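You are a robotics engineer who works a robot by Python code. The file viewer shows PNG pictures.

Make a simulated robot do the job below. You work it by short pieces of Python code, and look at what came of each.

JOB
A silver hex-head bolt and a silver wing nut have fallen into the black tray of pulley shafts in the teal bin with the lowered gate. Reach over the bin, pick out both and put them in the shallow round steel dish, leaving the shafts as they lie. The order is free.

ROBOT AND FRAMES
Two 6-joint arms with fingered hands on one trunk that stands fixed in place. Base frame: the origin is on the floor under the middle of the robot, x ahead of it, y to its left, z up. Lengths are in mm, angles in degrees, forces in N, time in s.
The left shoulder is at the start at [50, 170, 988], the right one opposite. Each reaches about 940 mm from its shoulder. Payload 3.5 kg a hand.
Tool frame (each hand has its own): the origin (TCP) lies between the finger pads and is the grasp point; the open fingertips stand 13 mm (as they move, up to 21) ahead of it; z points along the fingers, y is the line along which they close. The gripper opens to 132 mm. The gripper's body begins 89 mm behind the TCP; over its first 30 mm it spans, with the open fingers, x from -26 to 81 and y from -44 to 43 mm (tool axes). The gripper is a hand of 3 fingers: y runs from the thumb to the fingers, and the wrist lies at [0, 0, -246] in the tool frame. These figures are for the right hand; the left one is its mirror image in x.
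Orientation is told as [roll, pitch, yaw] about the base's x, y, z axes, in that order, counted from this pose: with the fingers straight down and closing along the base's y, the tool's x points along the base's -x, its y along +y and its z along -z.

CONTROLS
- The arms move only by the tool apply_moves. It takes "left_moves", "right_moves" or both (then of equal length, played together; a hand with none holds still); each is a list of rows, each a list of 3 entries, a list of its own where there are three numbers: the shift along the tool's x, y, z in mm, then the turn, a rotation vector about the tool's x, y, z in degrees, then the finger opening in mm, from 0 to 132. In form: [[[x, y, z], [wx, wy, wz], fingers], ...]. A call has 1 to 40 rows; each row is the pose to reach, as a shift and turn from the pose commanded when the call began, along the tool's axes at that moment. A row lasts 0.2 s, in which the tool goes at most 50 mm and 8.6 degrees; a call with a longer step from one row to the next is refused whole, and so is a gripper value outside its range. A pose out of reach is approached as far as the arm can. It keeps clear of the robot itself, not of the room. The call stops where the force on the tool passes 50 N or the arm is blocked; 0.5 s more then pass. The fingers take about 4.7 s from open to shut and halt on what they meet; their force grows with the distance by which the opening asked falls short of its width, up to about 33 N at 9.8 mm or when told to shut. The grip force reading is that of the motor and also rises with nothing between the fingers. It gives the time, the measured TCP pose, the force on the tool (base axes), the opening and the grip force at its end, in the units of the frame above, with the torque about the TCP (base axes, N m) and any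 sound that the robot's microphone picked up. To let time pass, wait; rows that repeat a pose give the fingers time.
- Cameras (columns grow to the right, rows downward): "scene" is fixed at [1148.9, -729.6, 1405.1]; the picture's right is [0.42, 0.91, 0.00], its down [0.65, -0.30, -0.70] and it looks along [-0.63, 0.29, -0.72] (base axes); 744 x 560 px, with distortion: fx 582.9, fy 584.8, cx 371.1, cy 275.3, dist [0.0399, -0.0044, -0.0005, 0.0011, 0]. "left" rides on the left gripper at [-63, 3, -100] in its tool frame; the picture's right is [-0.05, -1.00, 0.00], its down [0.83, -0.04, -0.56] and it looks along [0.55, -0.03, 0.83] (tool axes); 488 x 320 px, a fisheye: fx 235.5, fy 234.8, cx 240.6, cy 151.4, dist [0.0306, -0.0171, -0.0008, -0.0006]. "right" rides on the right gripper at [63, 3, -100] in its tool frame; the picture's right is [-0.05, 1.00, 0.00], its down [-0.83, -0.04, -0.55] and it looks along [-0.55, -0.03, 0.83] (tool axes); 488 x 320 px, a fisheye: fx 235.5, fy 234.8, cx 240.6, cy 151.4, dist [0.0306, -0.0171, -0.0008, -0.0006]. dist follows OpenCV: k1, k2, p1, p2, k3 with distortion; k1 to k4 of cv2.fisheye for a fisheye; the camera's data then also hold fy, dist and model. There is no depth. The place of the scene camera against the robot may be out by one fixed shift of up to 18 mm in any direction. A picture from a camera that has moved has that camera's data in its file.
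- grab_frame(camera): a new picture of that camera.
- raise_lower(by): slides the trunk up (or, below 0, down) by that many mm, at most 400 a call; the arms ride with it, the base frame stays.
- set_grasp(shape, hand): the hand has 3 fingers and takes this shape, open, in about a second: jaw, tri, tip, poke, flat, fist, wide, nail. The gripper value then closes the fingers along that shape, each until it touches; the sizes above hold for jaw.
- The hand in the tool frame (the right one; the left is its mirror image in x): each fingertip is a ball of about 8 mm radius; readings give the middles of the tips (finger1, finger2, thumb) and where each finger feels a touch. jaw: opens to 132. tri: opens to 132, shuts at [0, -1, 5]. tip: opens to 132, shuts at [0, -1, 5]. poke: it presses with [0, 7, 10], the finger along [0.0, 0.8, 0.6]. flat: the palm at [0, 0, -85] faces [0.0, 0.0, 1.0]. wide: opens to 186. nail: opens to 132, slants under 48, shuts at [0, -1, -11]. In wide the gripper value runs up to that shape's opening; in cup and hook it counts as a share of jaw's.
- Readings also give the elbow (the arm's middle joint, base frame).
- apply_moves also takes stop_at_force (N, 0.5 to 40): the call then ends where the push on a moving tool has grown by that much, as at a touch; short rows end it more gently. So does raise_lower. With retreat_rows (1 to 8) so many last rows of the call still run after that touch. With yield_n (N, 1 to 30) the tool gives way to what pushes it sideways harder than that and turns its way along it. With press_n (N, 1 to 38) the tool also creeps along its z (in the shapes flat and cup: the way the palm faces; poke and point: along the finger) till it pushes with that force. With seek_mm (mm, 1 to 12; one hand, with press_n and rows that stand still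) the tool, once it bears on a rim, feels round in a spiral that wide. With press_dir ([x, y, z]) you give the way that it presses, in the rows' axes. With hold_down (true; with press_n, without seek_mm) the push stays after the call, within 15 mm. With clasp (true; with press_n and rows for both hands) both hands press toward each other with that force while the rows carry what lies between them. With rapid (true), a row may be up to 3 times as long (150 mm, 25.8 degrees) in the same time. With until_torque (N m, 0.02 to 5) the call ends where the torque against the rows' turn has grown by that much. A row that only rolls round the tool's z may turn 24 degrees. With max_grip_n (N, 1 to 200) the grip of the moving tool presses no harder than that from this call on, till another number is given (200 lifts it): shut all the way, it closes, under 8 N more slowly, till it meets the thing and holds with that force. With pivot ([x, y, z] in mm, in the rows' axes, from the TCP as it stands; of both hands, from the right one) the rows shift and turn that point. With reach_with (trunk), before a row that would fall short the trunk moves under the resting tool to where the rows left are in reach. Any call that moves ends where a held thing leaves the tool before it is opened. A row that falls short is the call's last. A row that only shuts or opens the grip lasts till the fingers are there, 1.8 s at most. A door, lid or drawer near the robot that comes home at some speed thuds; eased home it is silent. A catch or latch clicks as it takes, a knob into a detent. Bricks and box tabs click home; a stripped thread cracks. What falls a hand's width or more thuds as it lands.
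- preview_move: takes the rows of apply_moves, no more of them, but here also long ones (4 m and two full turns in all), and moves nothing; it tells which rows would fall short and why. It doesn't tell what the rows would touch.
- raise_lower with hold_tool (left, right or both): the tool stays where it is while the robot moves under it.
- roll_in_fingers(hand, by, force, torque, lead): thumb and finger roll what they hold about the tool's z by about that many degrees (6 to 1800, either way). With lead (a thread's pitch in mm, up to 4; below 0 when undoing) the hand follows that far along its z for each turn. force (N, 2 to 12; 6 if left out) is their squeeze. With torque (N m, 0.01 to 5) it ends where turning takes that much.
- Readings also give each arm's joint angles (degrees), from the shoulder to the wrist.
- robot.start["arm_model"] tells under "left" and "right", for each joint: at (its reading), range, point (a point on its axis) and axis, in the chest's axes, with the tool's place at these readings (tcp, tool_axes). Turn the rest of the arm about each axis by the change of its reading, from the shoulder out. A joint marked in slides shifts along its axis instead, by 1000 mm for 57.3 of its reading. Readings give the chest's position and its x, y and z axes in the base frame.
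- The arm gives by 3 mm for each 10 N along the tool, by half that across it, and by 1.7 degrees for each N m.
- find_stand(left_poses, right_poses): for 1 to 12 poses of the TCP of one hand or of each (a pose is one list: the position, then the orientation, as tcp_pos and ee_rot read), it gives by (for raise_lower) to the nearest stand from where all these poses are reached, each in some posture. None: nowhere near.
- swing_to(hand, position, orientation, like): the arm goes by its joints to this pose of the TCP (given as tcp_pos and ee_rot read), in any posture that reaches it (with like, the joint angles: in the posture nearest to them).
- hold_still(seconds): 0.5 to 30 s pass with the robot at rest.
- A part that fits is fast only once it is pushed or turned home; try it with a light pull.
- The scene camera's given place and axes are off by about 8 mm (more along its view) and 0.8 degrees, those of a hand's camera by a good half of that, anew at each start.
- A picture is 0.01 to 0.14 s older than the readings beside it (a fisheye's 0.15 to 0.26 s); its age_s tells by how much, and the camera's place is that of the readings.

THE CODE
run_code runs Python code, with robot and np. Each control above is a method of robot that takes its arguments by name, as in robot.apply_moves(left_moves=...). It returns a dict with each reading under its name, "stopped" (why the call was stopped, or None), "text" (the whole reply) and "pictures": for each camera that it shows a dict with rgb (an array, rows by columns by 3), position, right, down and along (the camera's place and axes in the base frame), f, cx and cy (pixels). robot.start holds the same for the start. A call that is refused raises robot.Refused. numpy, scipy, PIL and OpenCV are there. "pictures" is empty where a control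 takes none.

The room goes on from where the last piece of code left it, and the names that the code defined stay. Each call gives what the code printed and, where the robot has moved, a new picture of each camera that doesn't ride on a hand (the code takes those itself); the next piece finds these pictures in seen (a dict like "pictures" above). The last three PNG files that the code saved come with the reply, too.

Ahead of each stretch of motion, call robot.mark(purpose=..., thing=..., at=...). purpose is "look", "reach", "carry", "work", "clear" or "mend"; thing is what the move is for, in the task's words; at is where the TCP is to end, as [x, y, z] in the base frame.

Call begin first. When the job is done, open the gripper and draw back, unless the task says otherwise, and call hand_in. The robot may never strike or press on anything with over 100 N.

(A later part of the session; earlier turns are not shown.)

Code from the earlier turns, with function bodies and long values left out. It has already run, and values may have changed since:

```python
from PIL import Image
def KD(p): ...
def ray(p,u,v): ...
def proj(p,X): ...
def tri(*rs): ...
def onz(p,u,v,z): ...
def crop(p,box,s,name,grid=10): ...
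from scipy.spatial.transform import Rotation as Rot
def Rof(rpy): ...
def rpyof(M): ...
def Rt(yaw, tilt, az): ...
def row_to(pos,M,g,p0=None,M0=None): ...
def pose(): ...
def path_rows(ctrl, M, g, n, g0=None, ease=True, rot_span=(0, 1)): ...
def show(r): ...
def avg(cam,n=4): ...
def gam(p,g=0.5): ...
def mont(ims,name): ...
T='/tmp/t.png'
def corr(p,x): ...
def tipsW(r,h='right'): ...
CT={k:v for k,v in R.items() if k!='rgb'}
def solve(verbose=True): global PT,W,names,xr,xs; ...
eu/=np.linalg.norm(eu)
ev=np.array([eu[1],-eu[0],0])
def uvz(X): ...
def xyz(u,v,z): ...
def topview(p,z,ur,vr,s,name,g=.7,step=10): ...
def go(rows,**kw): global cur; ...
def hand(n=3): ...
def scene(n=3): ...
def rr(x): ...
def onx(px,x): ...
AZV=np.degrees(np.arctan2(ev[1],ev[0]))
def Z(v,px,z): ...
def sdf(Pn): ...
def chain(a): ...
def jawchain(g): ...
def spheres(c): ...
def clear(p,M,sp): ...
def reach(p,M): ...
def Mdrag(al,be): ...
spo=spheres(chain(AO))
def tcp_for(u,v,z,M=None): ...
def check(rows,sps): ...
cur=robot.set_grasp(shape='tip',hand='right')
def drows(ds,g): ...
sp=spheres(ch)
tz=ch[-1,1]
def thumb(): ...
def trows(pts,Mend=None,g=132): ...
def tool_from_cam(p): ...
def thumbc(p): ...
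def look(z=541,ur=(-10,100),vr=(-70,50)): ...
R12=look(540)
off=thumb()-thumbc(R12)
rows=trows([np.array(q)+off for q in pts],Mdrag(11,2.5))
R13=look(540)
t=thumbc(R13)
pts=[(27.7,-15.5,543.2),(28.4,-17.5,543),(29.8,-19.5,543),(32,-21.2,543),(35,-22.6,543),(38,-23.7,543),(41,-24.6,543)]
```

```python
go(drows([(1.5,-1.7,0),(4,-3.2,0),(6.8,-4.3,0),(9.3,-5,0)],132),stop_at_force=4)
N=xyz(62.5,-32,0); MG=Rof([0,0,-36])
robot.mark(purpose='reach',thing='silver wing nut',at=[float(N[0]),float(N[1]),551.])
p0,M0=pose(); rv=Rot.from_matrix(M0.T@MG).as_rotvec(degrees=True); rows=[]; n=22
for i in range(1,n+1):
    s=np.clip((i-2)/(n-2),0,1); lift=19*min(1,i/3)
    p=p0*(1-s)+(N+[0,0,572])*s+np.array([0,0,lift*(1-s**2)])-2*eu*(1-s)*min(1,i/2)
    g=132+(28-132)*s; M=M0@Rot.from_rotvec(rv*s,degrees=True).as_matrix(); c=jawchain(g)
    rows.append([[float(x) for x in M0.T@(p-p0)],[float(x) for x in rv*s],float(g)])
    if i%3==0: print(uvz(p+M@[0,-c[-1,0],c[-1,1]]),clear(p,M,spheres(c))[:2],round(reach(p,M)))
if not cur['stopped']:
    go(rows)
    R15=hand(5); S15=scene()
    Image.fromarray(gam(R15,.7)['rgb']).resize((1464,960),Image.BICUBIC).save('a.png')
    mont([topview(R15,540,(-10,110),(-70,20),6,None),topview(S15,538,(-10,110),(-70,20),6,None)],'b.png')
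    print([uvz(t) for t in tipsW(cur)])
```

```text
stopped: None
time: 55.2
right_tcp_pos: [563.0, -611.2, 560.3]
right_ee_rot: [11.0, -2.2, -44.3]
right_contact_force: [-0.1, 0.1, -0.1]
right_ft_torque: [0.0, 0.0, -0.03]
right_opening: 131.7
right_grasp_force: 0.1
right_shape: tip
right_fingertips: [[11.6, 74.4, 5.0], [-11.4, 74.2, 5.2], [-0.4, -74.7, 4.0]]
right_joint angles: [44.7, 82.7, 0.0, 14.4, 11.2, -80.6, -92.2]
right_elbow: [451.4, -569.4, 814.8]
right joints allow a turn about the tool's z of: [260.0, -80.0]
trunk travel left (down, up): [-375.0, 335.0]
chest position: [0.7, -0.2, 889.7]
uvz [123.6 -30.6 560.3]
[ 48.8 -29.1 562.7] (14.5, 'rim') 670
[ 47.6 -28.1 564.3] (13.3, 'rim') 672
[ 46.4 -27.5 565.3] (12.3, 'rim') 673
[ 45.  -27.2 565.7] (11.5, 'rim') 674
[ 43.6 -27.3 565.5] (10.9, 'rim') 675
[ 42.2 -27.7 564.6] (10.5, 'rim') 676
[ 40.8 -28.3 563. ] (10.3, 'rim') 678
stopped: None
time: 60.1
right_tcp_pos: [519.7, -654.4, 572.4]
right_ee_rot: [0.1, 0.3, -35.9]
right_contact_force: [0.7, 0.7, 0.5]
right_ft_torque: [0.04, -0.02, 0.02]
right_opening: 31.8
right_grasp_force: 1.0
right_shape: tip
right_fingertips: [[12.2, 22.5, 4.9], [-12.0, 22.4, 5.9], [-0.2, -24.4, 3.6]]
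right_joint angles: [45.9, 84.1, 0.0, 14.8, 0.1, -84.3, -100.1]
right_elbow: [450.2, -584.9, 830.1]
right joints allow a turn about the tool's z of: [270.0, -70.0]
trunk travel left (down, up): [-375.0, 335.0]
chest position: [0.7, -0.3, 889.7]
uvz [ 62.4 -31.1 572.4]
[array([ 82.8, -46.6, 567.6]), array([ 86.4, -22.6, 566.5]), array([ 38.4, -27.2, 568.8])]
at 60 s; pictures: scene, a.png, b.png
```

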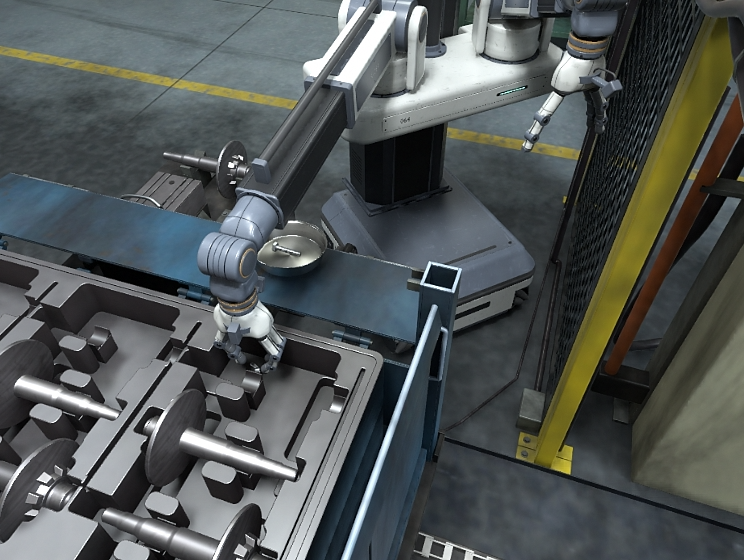

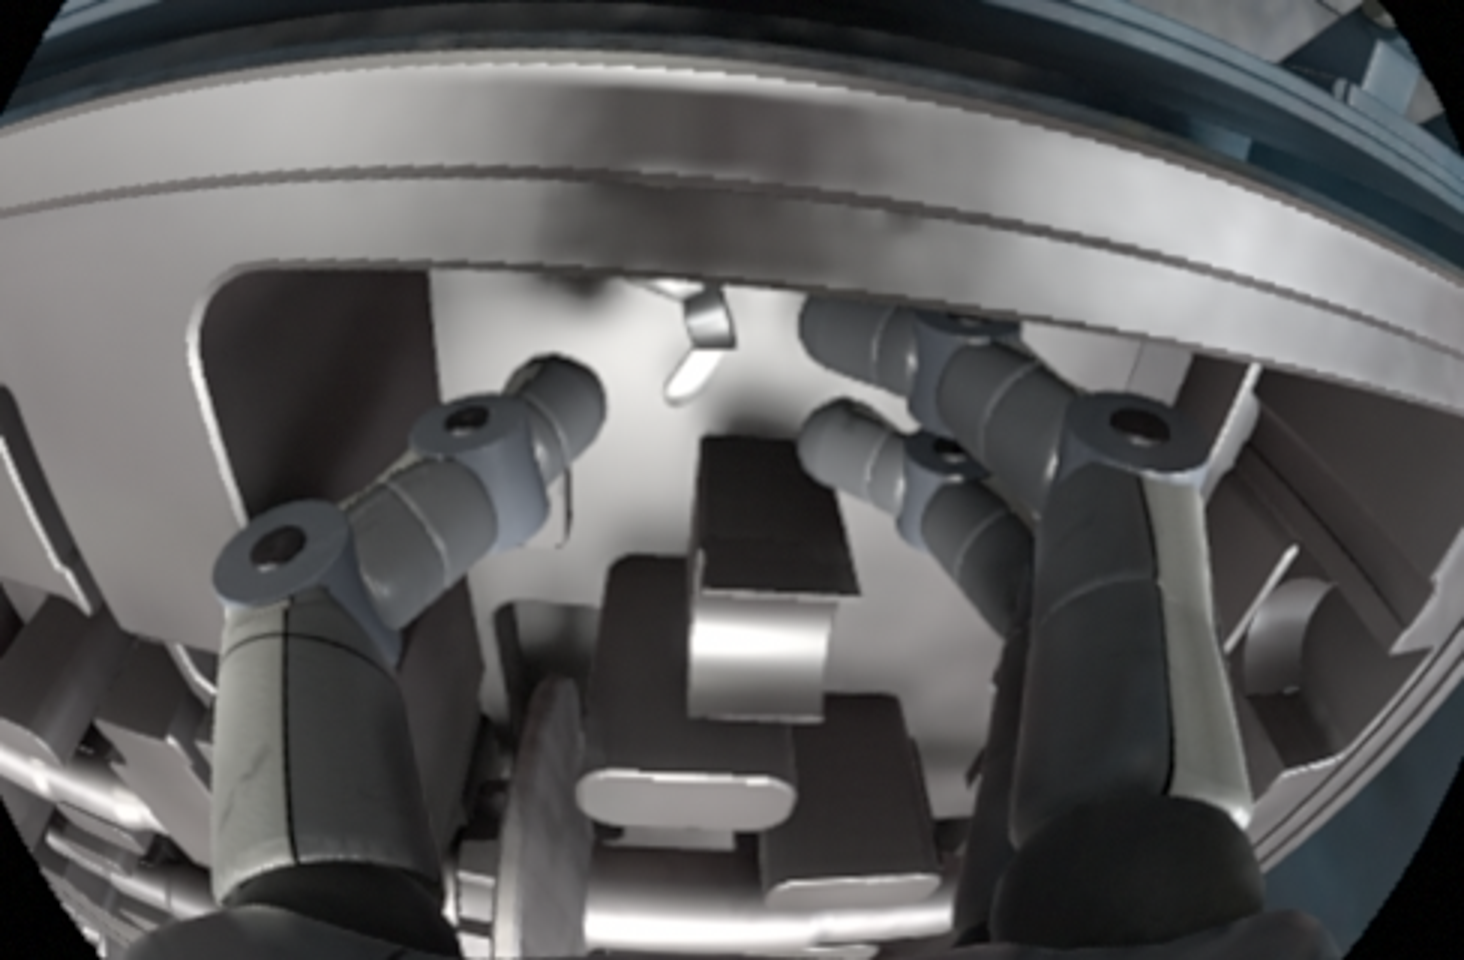

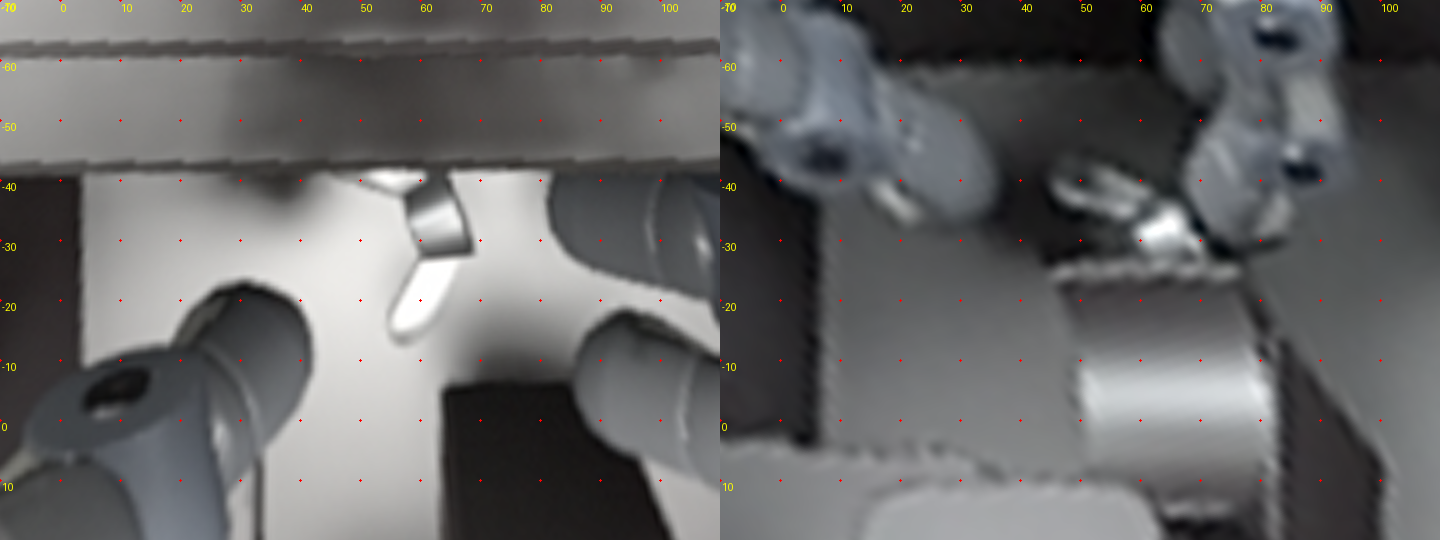

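```python
W['T']=corr(CT,xr)
a=[onx((1140,425),21.5),onx((966,318),21),onx((279,547),11),onx((467,418),10.5)]; print(a)
print('thumb knuckle outer',onx((213,575),11),'finger outer',onx((1212,445),21.5))
q,M=tool_from_cam(R15); print('tcp by cam',uvz(q))
print('boss wall',uvz(onz(R15,(245+.5)/3-.5,515/3,610)),uvz(onz(R15,436/3,350/3,532.5)),'rim',uvz(onz(R15,700/3,283/3,610)),uvz(onz(R15,1100/3,336/3,610)))
print('hub',uvz(onz(R15,709/3,317/3,540)),'tip',uvz(onz(R15,672/3,402/3,535)))
TIP=np.array([[30,-92.5],[50,-46],[35,-17],[23.4,4.5]]); spt=spheres(TIP)
for u,v,y in [(62,-34,-36),(65,-34.5,-36),(65,-34.5,-33)]:
    print(clear(xyz(u,v,546),Rof([0,0,y]),spt))
crop(gam(R15,.9),(190,80,290,150),12,'a.png')
```

```text
[array([ 21.5,  48.7, -44.7]), array([ 21. ,  37.8, -14.7]), array([ 11. , -50. , -46.3]), array([ 10.5, -33.3, -17.4])]
thumb knuckle outer [ 11.  -57.7 -51.6] finger outer [ 21.5  55.9 -49.2]
tcp by cam [ 62.3 -31.1 572.4]
boss wall [ -0.5 -30.5 610. ] [  1.  -18.3 532.5] rim [ 59.5 -66.2 610. ] [103.2 -66.1 610. ]
hub [ 63. -34. 540.] tip [ 56.7 -10.5 535. ]
(1.7, 'boss', array([  0., -50., -46.]))
(4.7, 'boss', array([  0., -50., -46.]))
(2.7, 'rim', array([ 12.,  50., -46.]))
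at 60 s; pictures: a.png
```

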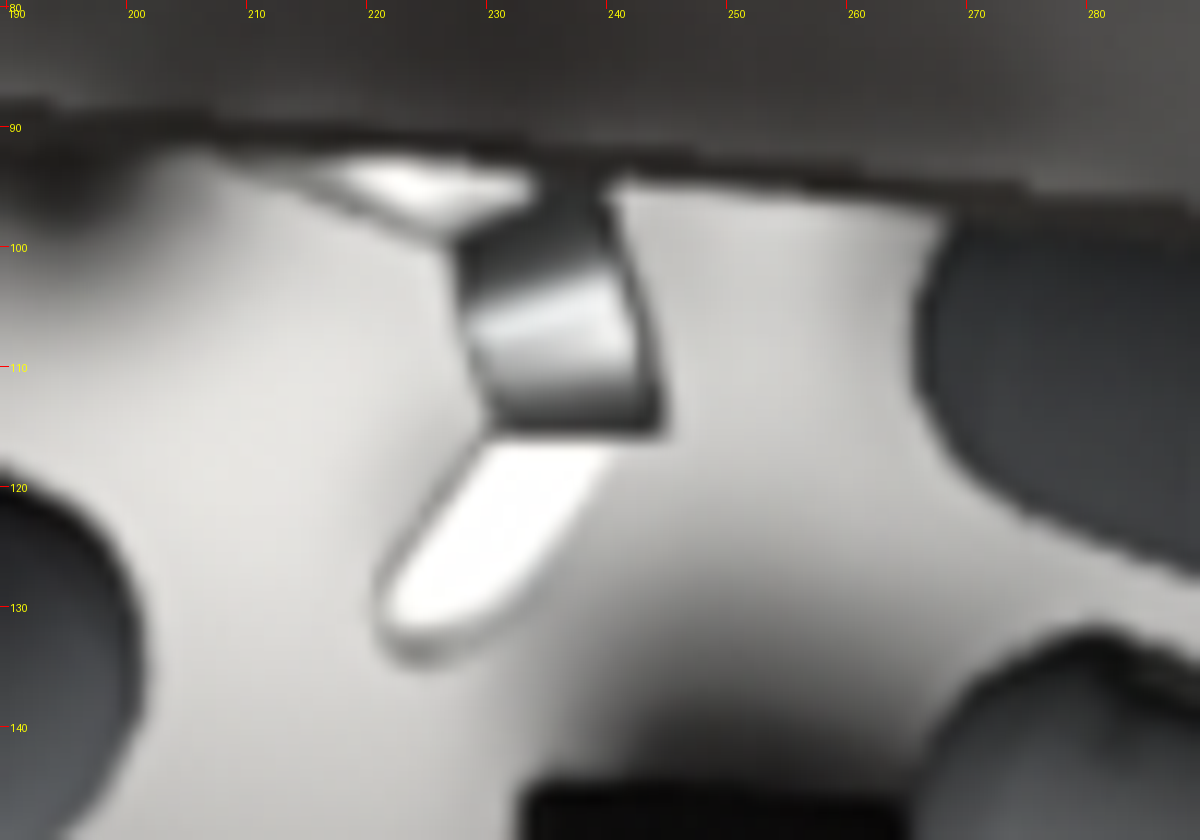

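```python
ds=[(1,-1.2,-2),(1.8,-2.4,-5.5),(1.8,-2.5,-10),(1.8,-2.5,-14.5),(1.8,-2.5,-18.5),(1.8,-2.5,-21.5)]+[(1.8,-2.5,-z) for z in (23.5,25,26.5,28,29.5,31)]
go(drows(ds,27),stop_at_force=2.5)
print([uvz(t) for t in tipsW(cur)])
R16=hand(); S16=scene()
Image.fromarray(gam(R16,.7)['rgb']).resize((1464,960),Image.BICUBIC).save('a.png')
crop(gam(S16,.7),(205,325,305,400),11,'b.png')
```

```text
stopped: stopped in row 12 (right hand): the force on the tool changed by as much as was asked; the commanded pose now lies on the row's line, as far along as the tool got
time: 63.0
right_tcp_pos: [519.0, -651.5, 545.7]
right_ee_rot: [0.2, 0.3, -35.9]
right_contact_force: [-0.1, 0.8, -0.4]
right_ft_torque: [0.01, -0.01, 0.01]
right_opening: 26.2
right_grasp_force: 0.0
right_shape: tip
right_fingertips: [[11.7, 21.5, 4.5], [-11.8, 21.3, 6.6], [0.1, -23.4, 4.5]]
right_joint angles: [45.8, 81.9, 0.0, 14.8, 0.1, -82.1, -99.9]
right_elbow: [449.8, -583.6, 807.9]
right joints allow a turn about the tool's z of: [270.0, -70.0]
trunk travel left (down, up): [-375.0, 335.0]
chest position: [0.7, -0.2, 889.7]
stopped in row 12 (right hand): the force on the tool changed by as much as was asked; the commanded pose now lies on the row's line, as far along as the tool got
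uvz [ 64.  -33.6 545.7]
[array([ 83.5, -48.4, 541.3]), array([ 86.9, -25.2, 539.1]), array([ 40.9, -30.2, 541.1])]
at 63 s; pictures: scene, a.png, b.png
```

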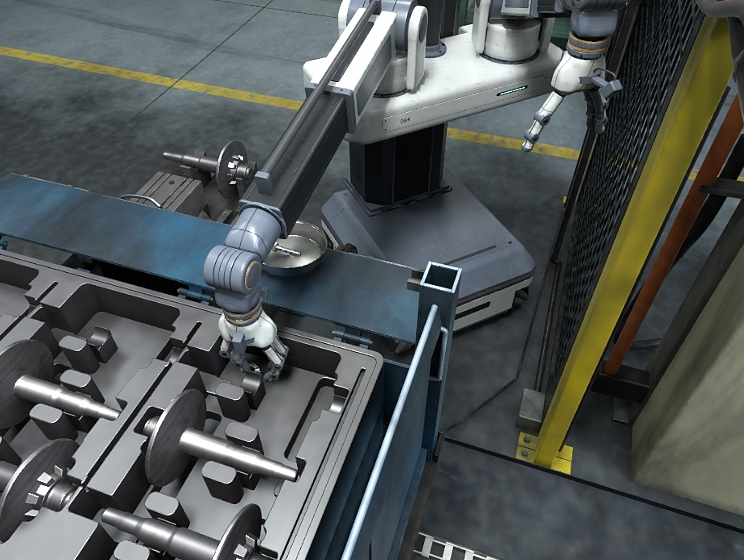

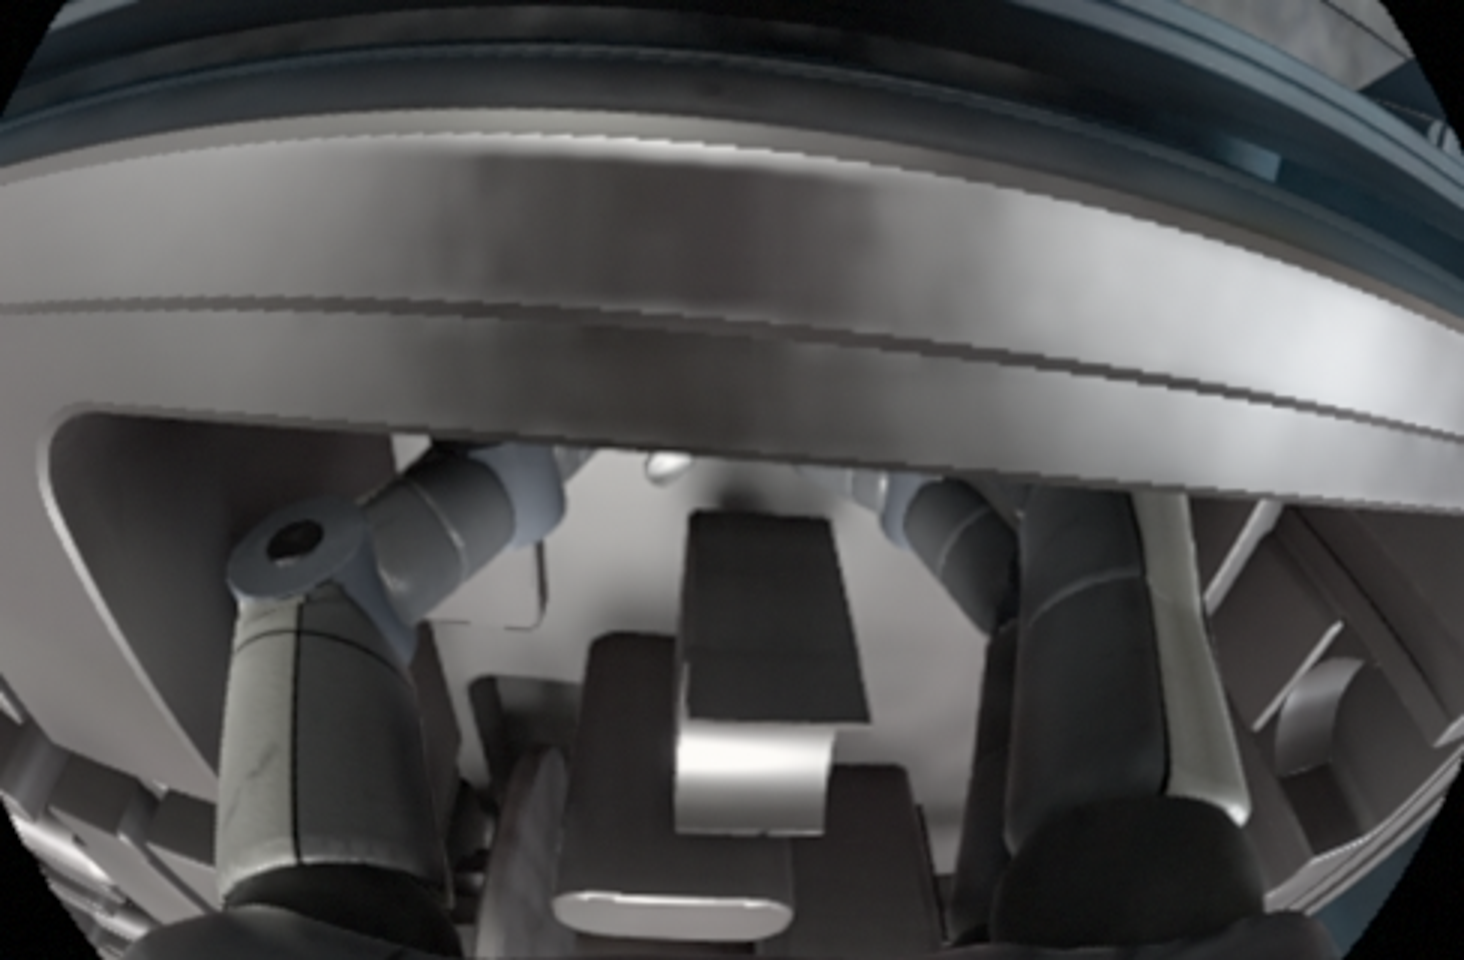

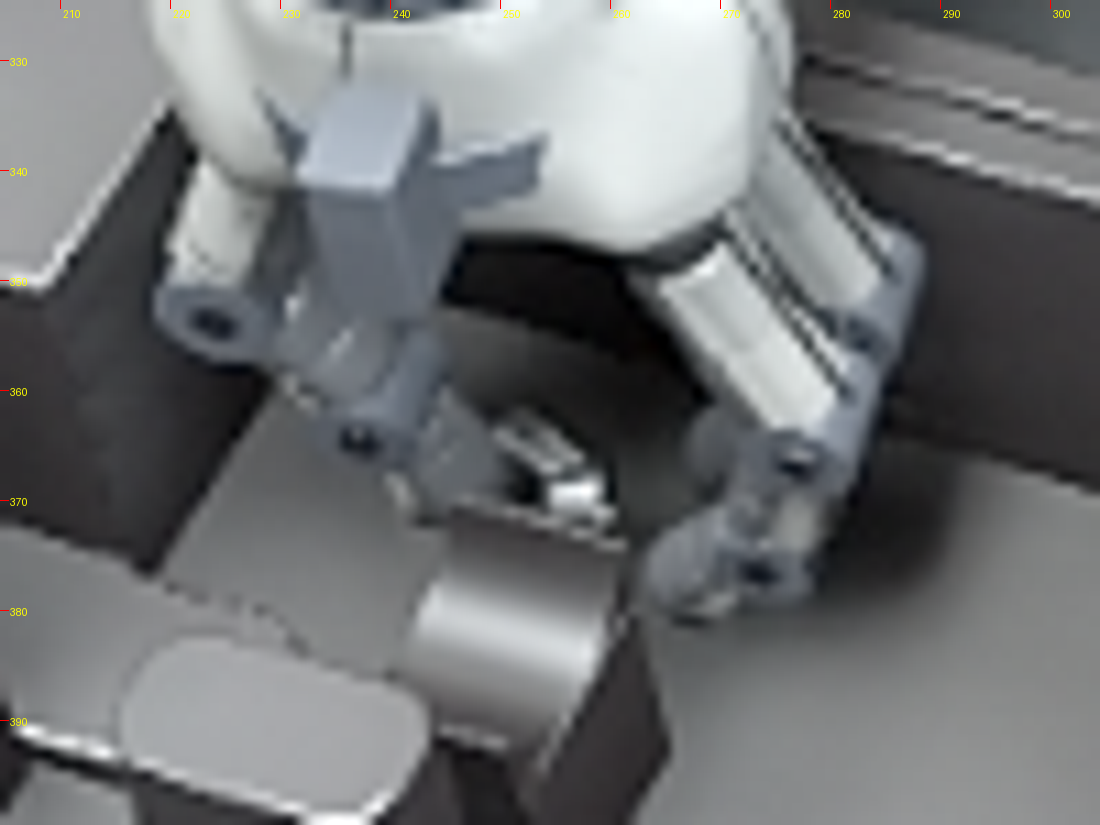

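```python
go([[[0,-0.5,0.5],[0,0,0],0]]*2,max_grip_n=6)
R17=hand(); S17=scene()
Image.fromarray(gam(R17,.7)['rgb']).resize((1464,960),Image.BICUBIC).save('a.png')
crop(gam(S17,.7),(205,325,305,400),11,'b.png')
```

```text
stopped: None
time: 65.2
right_tcp_pos: [518.5, -651.4, 545.4]
right_ee_rot: [0.2, 0.3, -35.9]
right_contact_force: [0.4, 0.8, 1.5]
right_ft_torque: [0.01, -0.03, -0.01]
right_opening: 2.3
right_grasp_force: 6.0
right_shape: tip
right_fingertips: [[12.4, 10.3, 5.5], [-11.5, 8.8, 4.9], [0.0, -8.2, 3.0]]
right_touch: [[6.6, 6.1, 5.7], [-7.9, 3.8, 7.0], [0.3, -1.7, 4.0]]
right_joint angles: [45.8, 81.8, 0.0, 14.8, 0.1, -82.1, -99.9]
right_elbow: [448.9, -580.5, 807.7]
right joints allow a turn about the tool's z of: [270.0, -70.0]
trunk travel left (down, up): [-375.0, 335.0]
chest position: [0.7, -0.2, 889.7]
uvz [ 63.7 -34.  545.4]
at 65 s; pictures: scene, a.png, b.png
```

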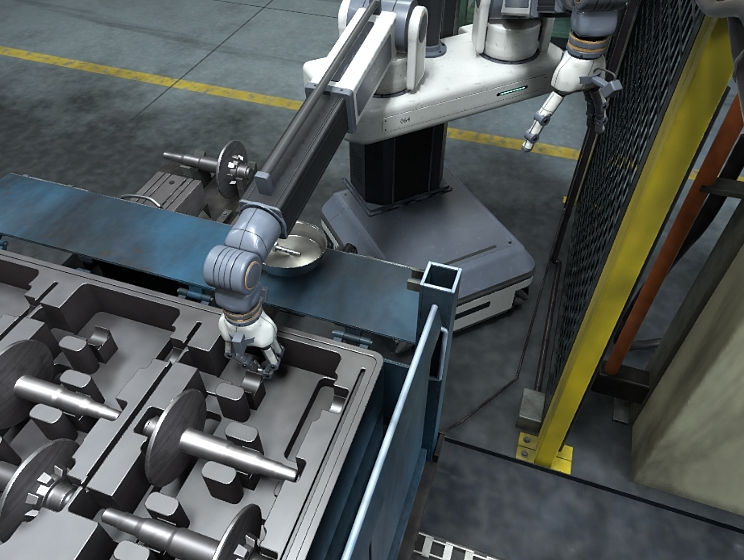

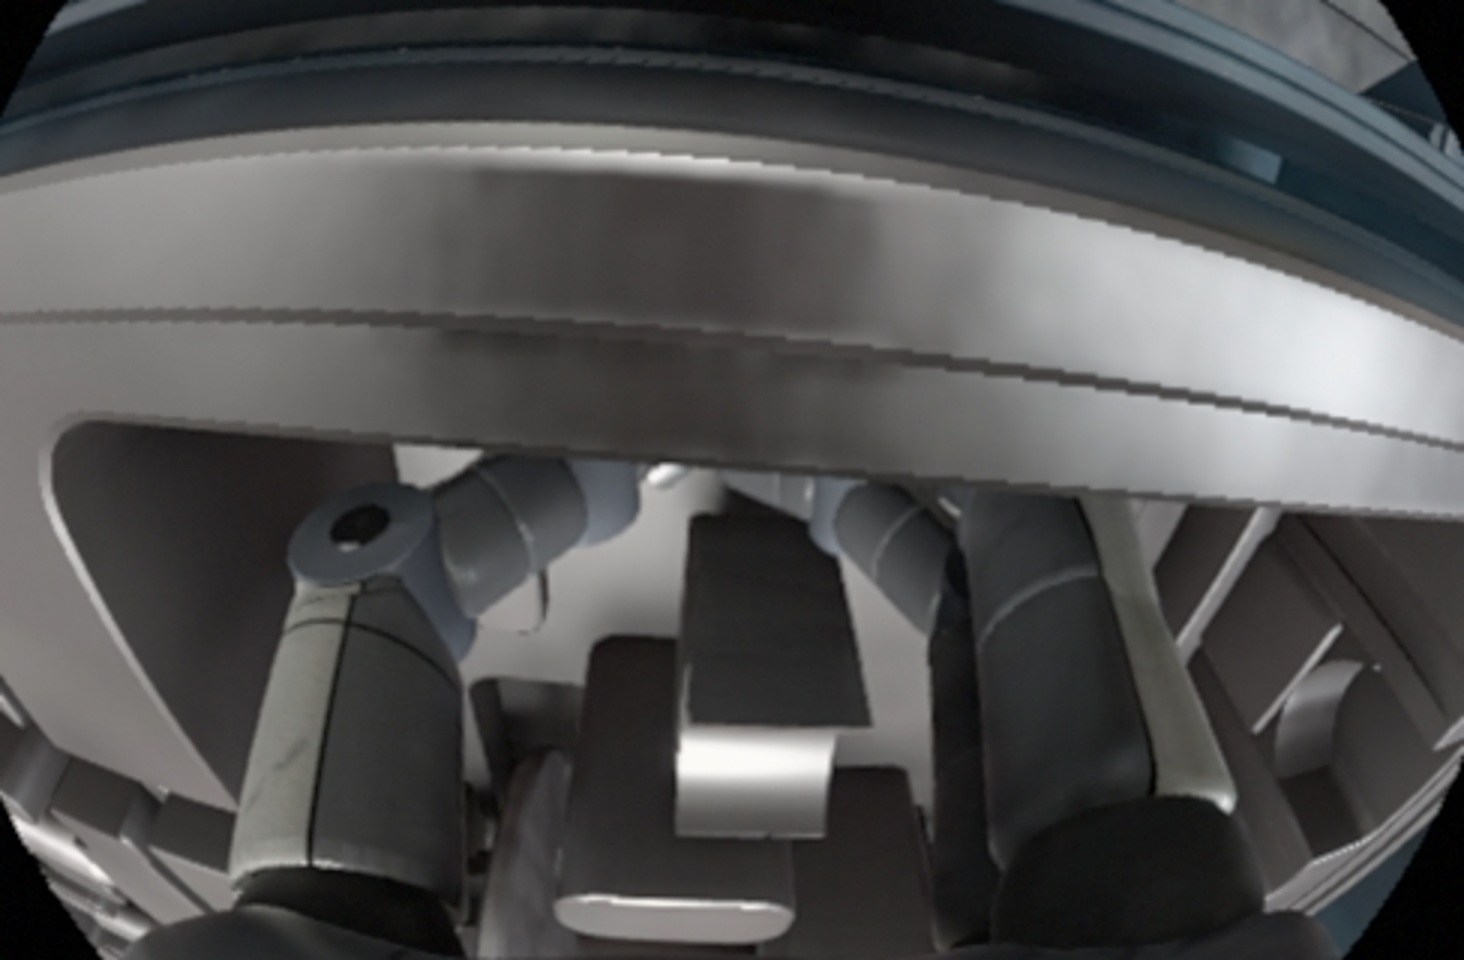

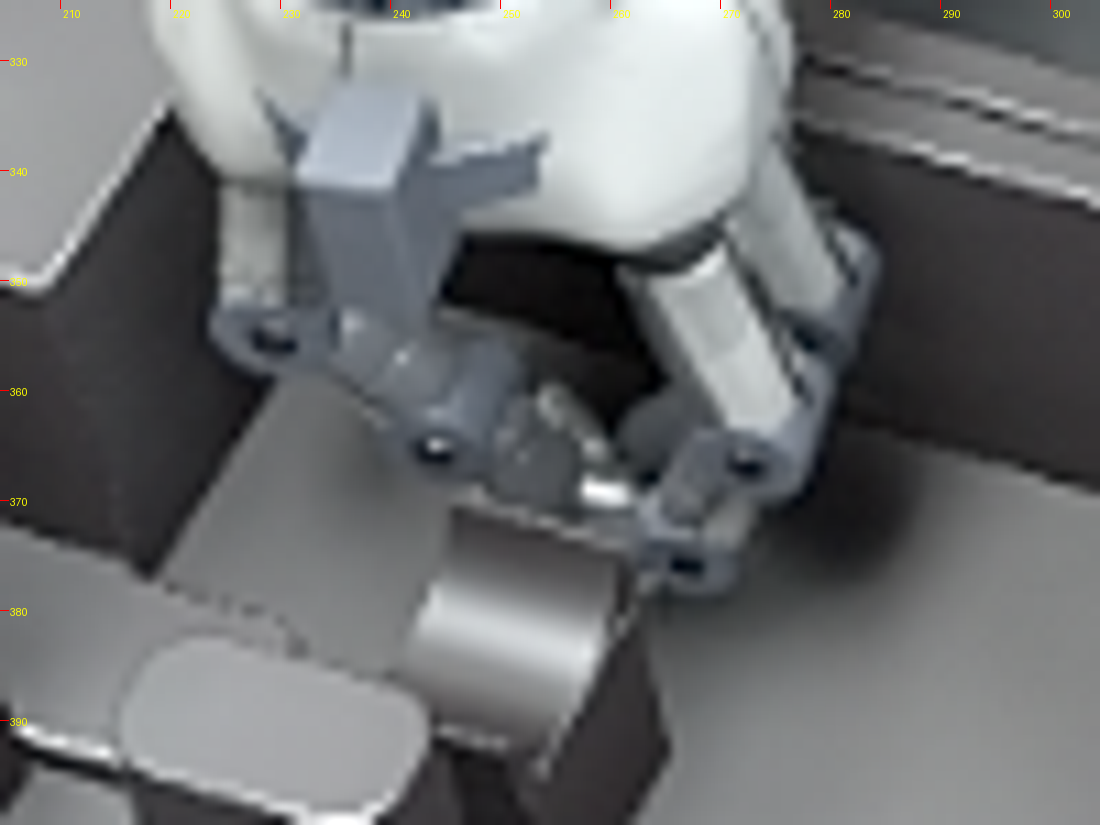

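```python
DN=xyz(26,-236,620)
robot.mark(purpose='carry',thing='silver wing nut',at=[float(x) for x in DN])
go([[[0,0,-z],[0,0,0],0] for z in (3,9,17,25,33,41,49)])
R18=hand()
Image.fromarray(gam(R18,.7)['rgb']).resize((1464,960),Image.BICUBIC).save('a.png')
```

```text
stopped: None
time: 67.0
right_tcp_pos: [518.3, -650.5, 594.3]
right_ee_rot: [0.1, 0.2, -35.9]
right_contact_force: [0.5, -0.6, -0.1]
right_ft_torque: [0.01, -0.03, 0.01]
right_opening: 0.0
right_grasp_force: 2.4
right_shape: tip
right_fingertips: [[11.9, 6.8, 5.2], [-11.5, 4.8, 5.5], [-0.2, -6.1, 3.7]]
right_touch: [[8.9, 4.4, 13.0], -, [0.8, 0.2, 7.5]]
right_joint angles: [45.8, 85.9, 0.0, 14.5, 0.1, -86.1, -100.0]
right_elbow: [447.5, -578.4, 846.0]
right joints allow a turn about the tool's z of: [270.0, -70.0]
trunk travel left (down, up): [-375.0, 335.0]
chest position: [0.7, -0.2, 889.7]
uvz [ 64.2 -34.8 594.3]
at 67 s; pictures: scene, a.png
```

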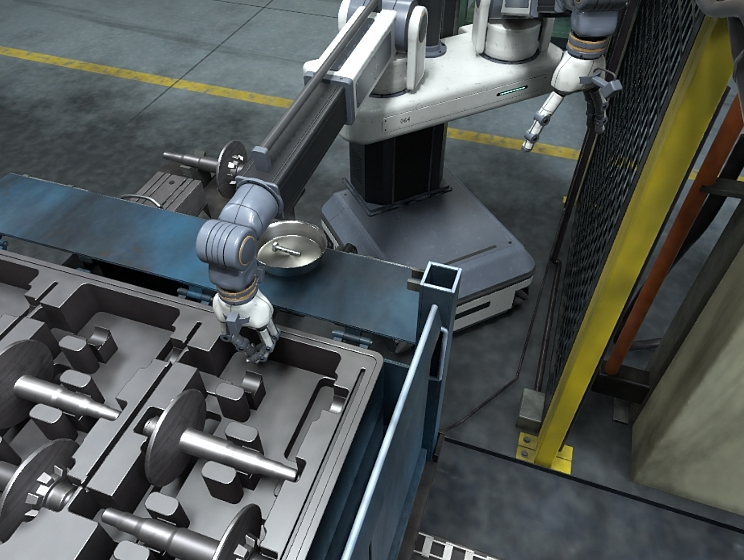

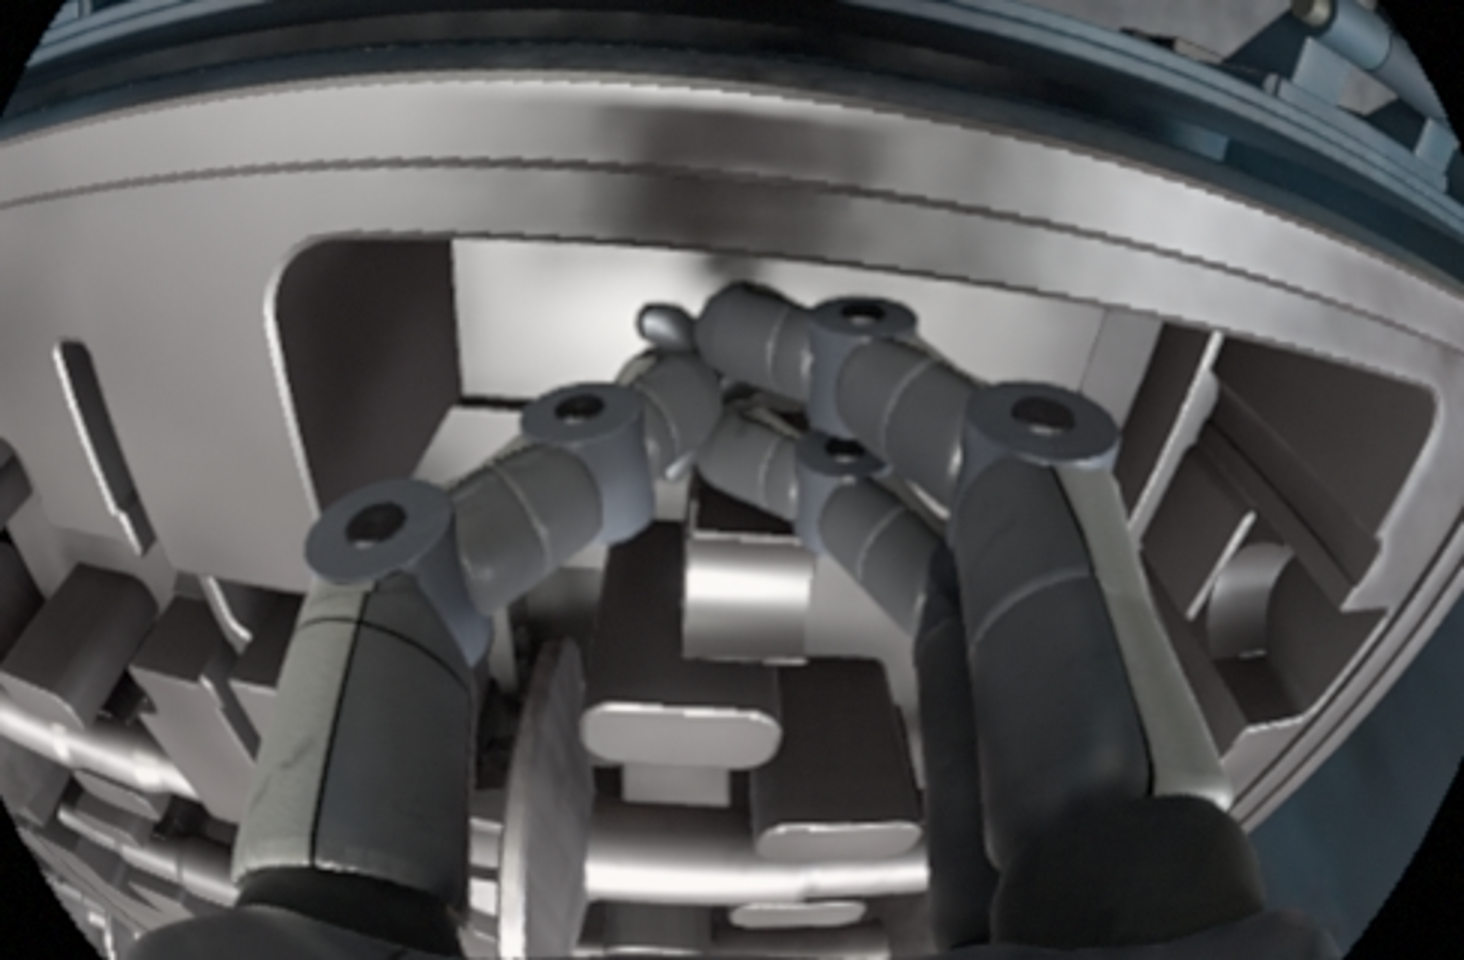

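```python
R18=hand(6); S18=scene(6)
crop(gam(R18,.6),(185,80,285,175),10,'a.png')
crop(gam(S18,.6),(225,330,285,380),18,'b.png')
```

```text
at 67 s; pictures: a.png, b.png
```

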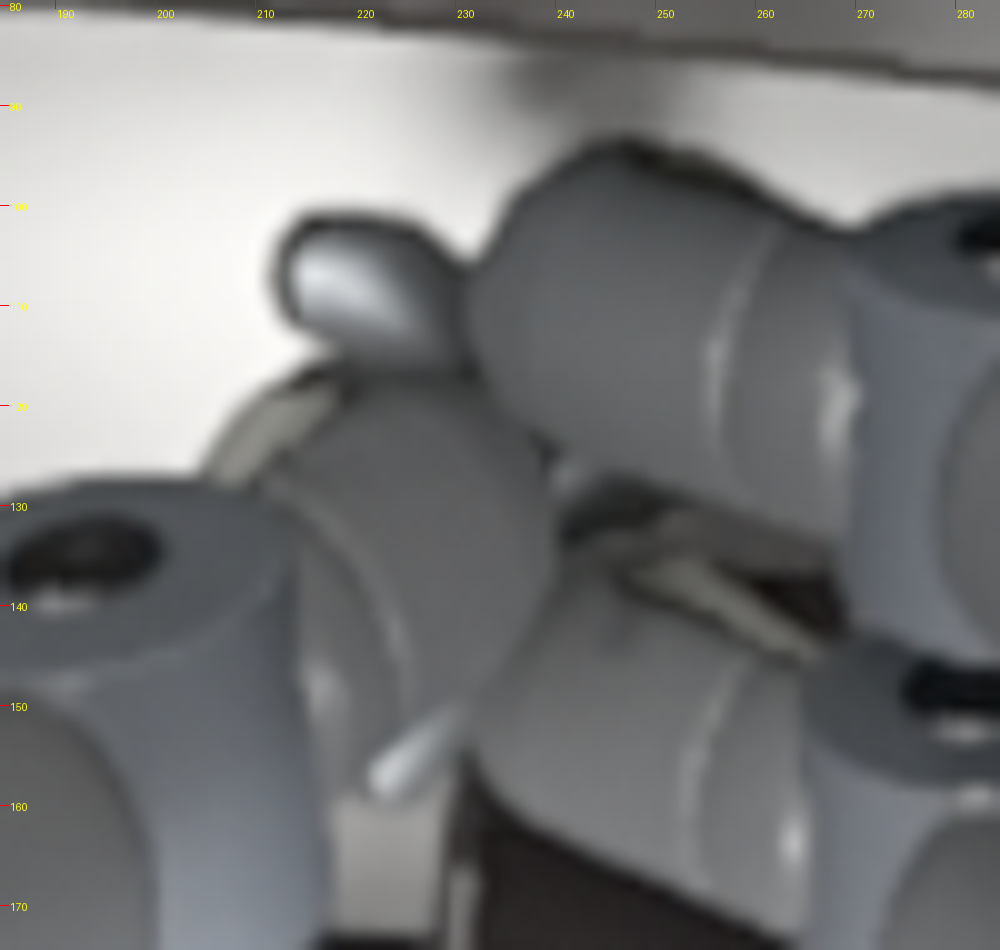

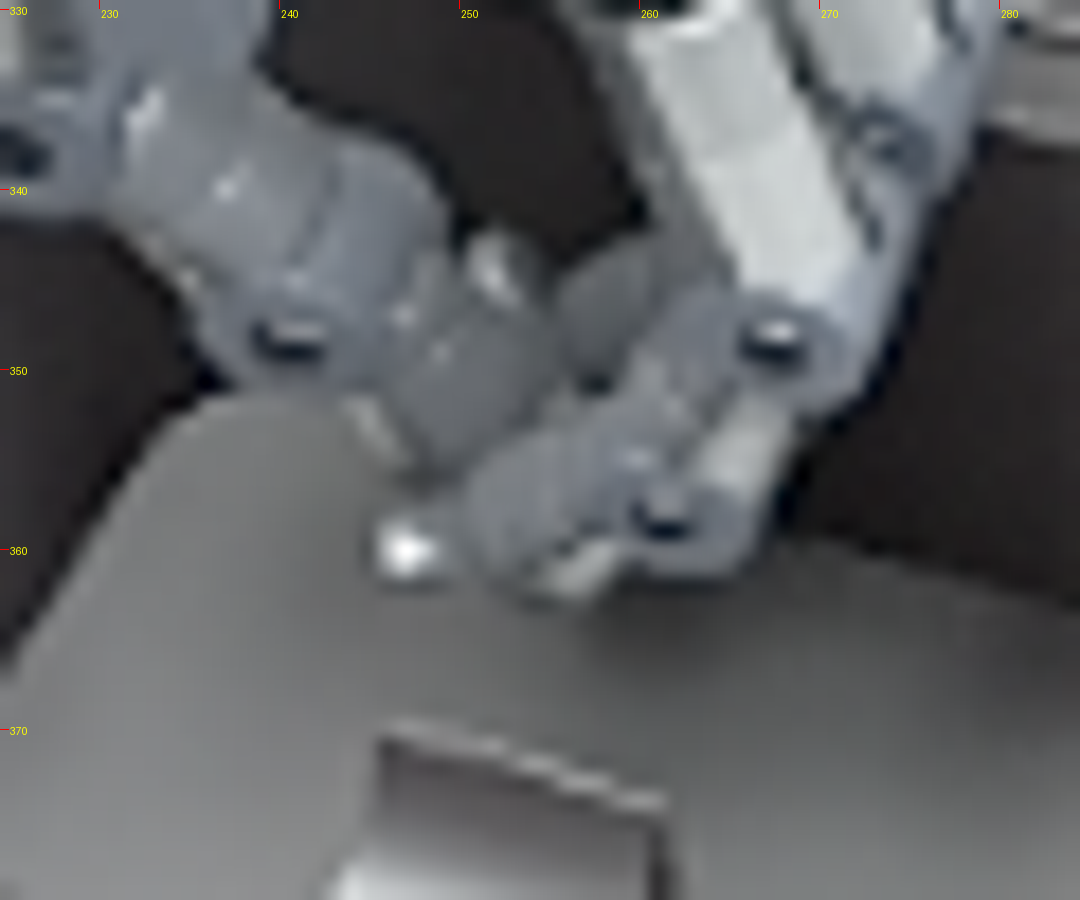

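```python
q,M=tool_from_cam(R18)
for a,b in [((215,106),(251.7,344)),((222.5,157),(247,360))]:
    X,e=tri(ray(R18,*a),ray(S18,*b)); print('wing tip in tool',M.T@(X-q),e)
cur=robot.hold_still(seconds=1.5); show(cur)
R19=hand(6); S19=scene(6)
mont([crop(gam(R18,.6),(195,85,265,170),9,T),crop(gam(R19,.6),(195,85,265,170),9,T)],'a.png')
for box in [(208,98,230,116),(219,150,231,161)]:
    a=R18['f32'][box[1]:box[3],box[0]:box[2]].mean(2); b=R19['f32'][box[1]:box[3],box[0]:box[2]].mean(2)
    gy,gx=np.gradient(a); print(np.round(np.linalg.lstsq(np.c_[gx.ravel(),gy.ravel(),np.ones(a.size)],(a-b).ravel(),rcond=None)[0]*100))
```

```text
wing tip in tool [14.2 -8.2  5.9] [0.5, 0.5]
wing tip in tool [-18.1  -6.8   8.3] [1.2, 1.2]
stopped: None
time: 68.5
right_tcp_pos: [518.4, -650.6, 594.0]
right_ee_rot: [0.1, 0.3, -35.9]
right_contact_force: [-0.4, -0.5, 0.8]
right_mean force: [0.23, -0.08, -0.14]
right_ft_torque: [0.01, 0.01, 0.0]
right_opening: 0.0
right_grasp_force: 2.9
right_shape: tip
right_fingertips: [[11.9, 6.8, 5.2], [-11.5, 4.8, 5.5], [-0.2, -6.1, 3.7]]
right_touch: [[7.6, 5.0, 13.1], -, [0.4, -0.1, 6.6]]
right_joint angles: [45.8, 85.9, 0.0, 14.5, 0.1, -86.1, -100.0]
right_elbow: [447.5, -578.4, 846.0]
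trunk travel left (down, up): [-375.0, 335.0]
chest position: [0.7, -0.3, 889.7]
[ -2.  -2. 261.]
[  9.  -3. 338.]
at 69 s; pictures: scene, t.png, a.png
```

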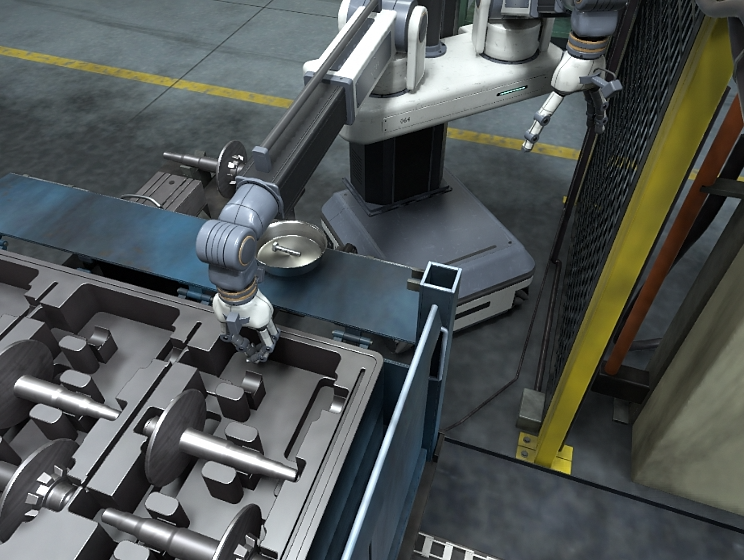

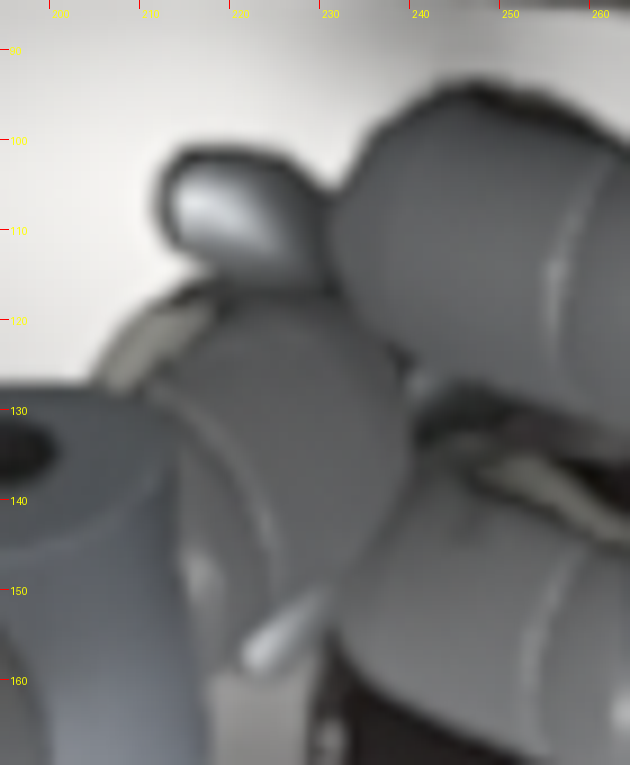

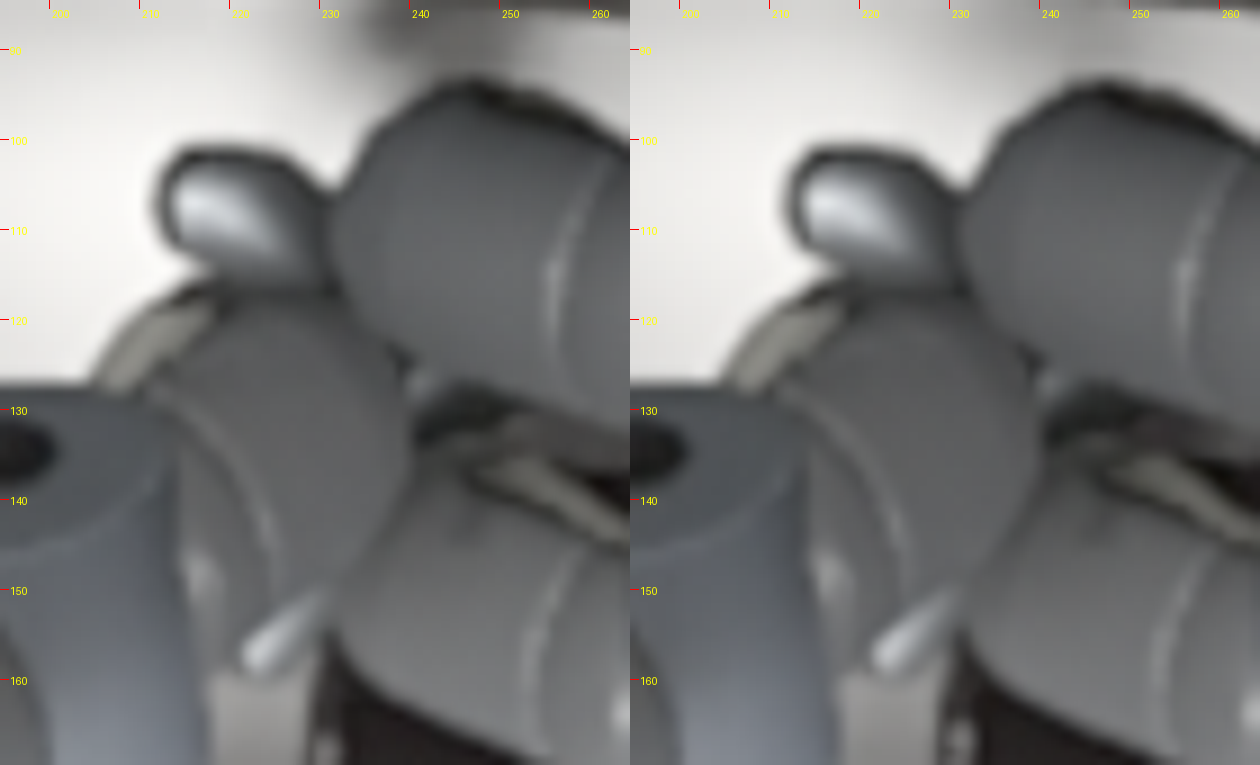

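```python
def creep(A_,B_):
    for box in [(212,102,230,115),(219,151,230,159)]:
        a=A_['f32'][box[1]:box[3],box[0]:box[2]].mean(2); b=B_['f32'][box[1]:box[3],box[0]:box[2]].mean(2)
        gy,gx=np.gradient(a); print(np.round(np.linalg.lstsq(np.c_[gx.ravel(),gy.ravel(),a.ravel(),np.ones(a.size)],(a-b).ravel(),rcond=None)[0][:2]*100))
p0,M0=pose()
go(path_rows([p0+[0,0,52]-4*ev],M0,0,7))
R20=hand(5)
mont([crop(gam(R19,.6),(195,85,265,170),9,T),crop(gam(R20,.6),(195,85,265,170),9,T)],'a.png'); creep(R19,R20)
```

```text
stopped: None
time: 70.2
right_tcp_pos: [515.5, -648.3, 645.8]
right_ee_rot: [0.1, 0.2, -35.9]
right_contact_force: [-0.3, 0.1, 0.1]
right_ft_torque: [0.0, 0.0, 0.02]
right_opening: 0.0
right_grasp_force: 3.3
right_shape: tip
right_fingertips: [[11.9, 6.8, 5.2], [-11.5, 4.8, 5.5], [-0.2, -6.1, 3.7]]
right_touch: [[8.6, 4.8, 13.8], -, [1.4, -0.7, 6.9]]
right_joint angles: [45.8, 90.4, 0.0, 14.2, 0.1, -90.6, -99.9]
right_elbow: [447.2, -576.9, 894.4]
right joints allow a turn about the tool's z of: [270.0, -70.0]
trunk travel left (down, up): [-375.0, 335.0]
chest position: [0.7, -0.3, 889.7]
uvz [ 63.8 -38.3 645.8]
[-12.  -9.]
[11. -7.]
at 70 s; pictures: scene, t.png, a.png
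```

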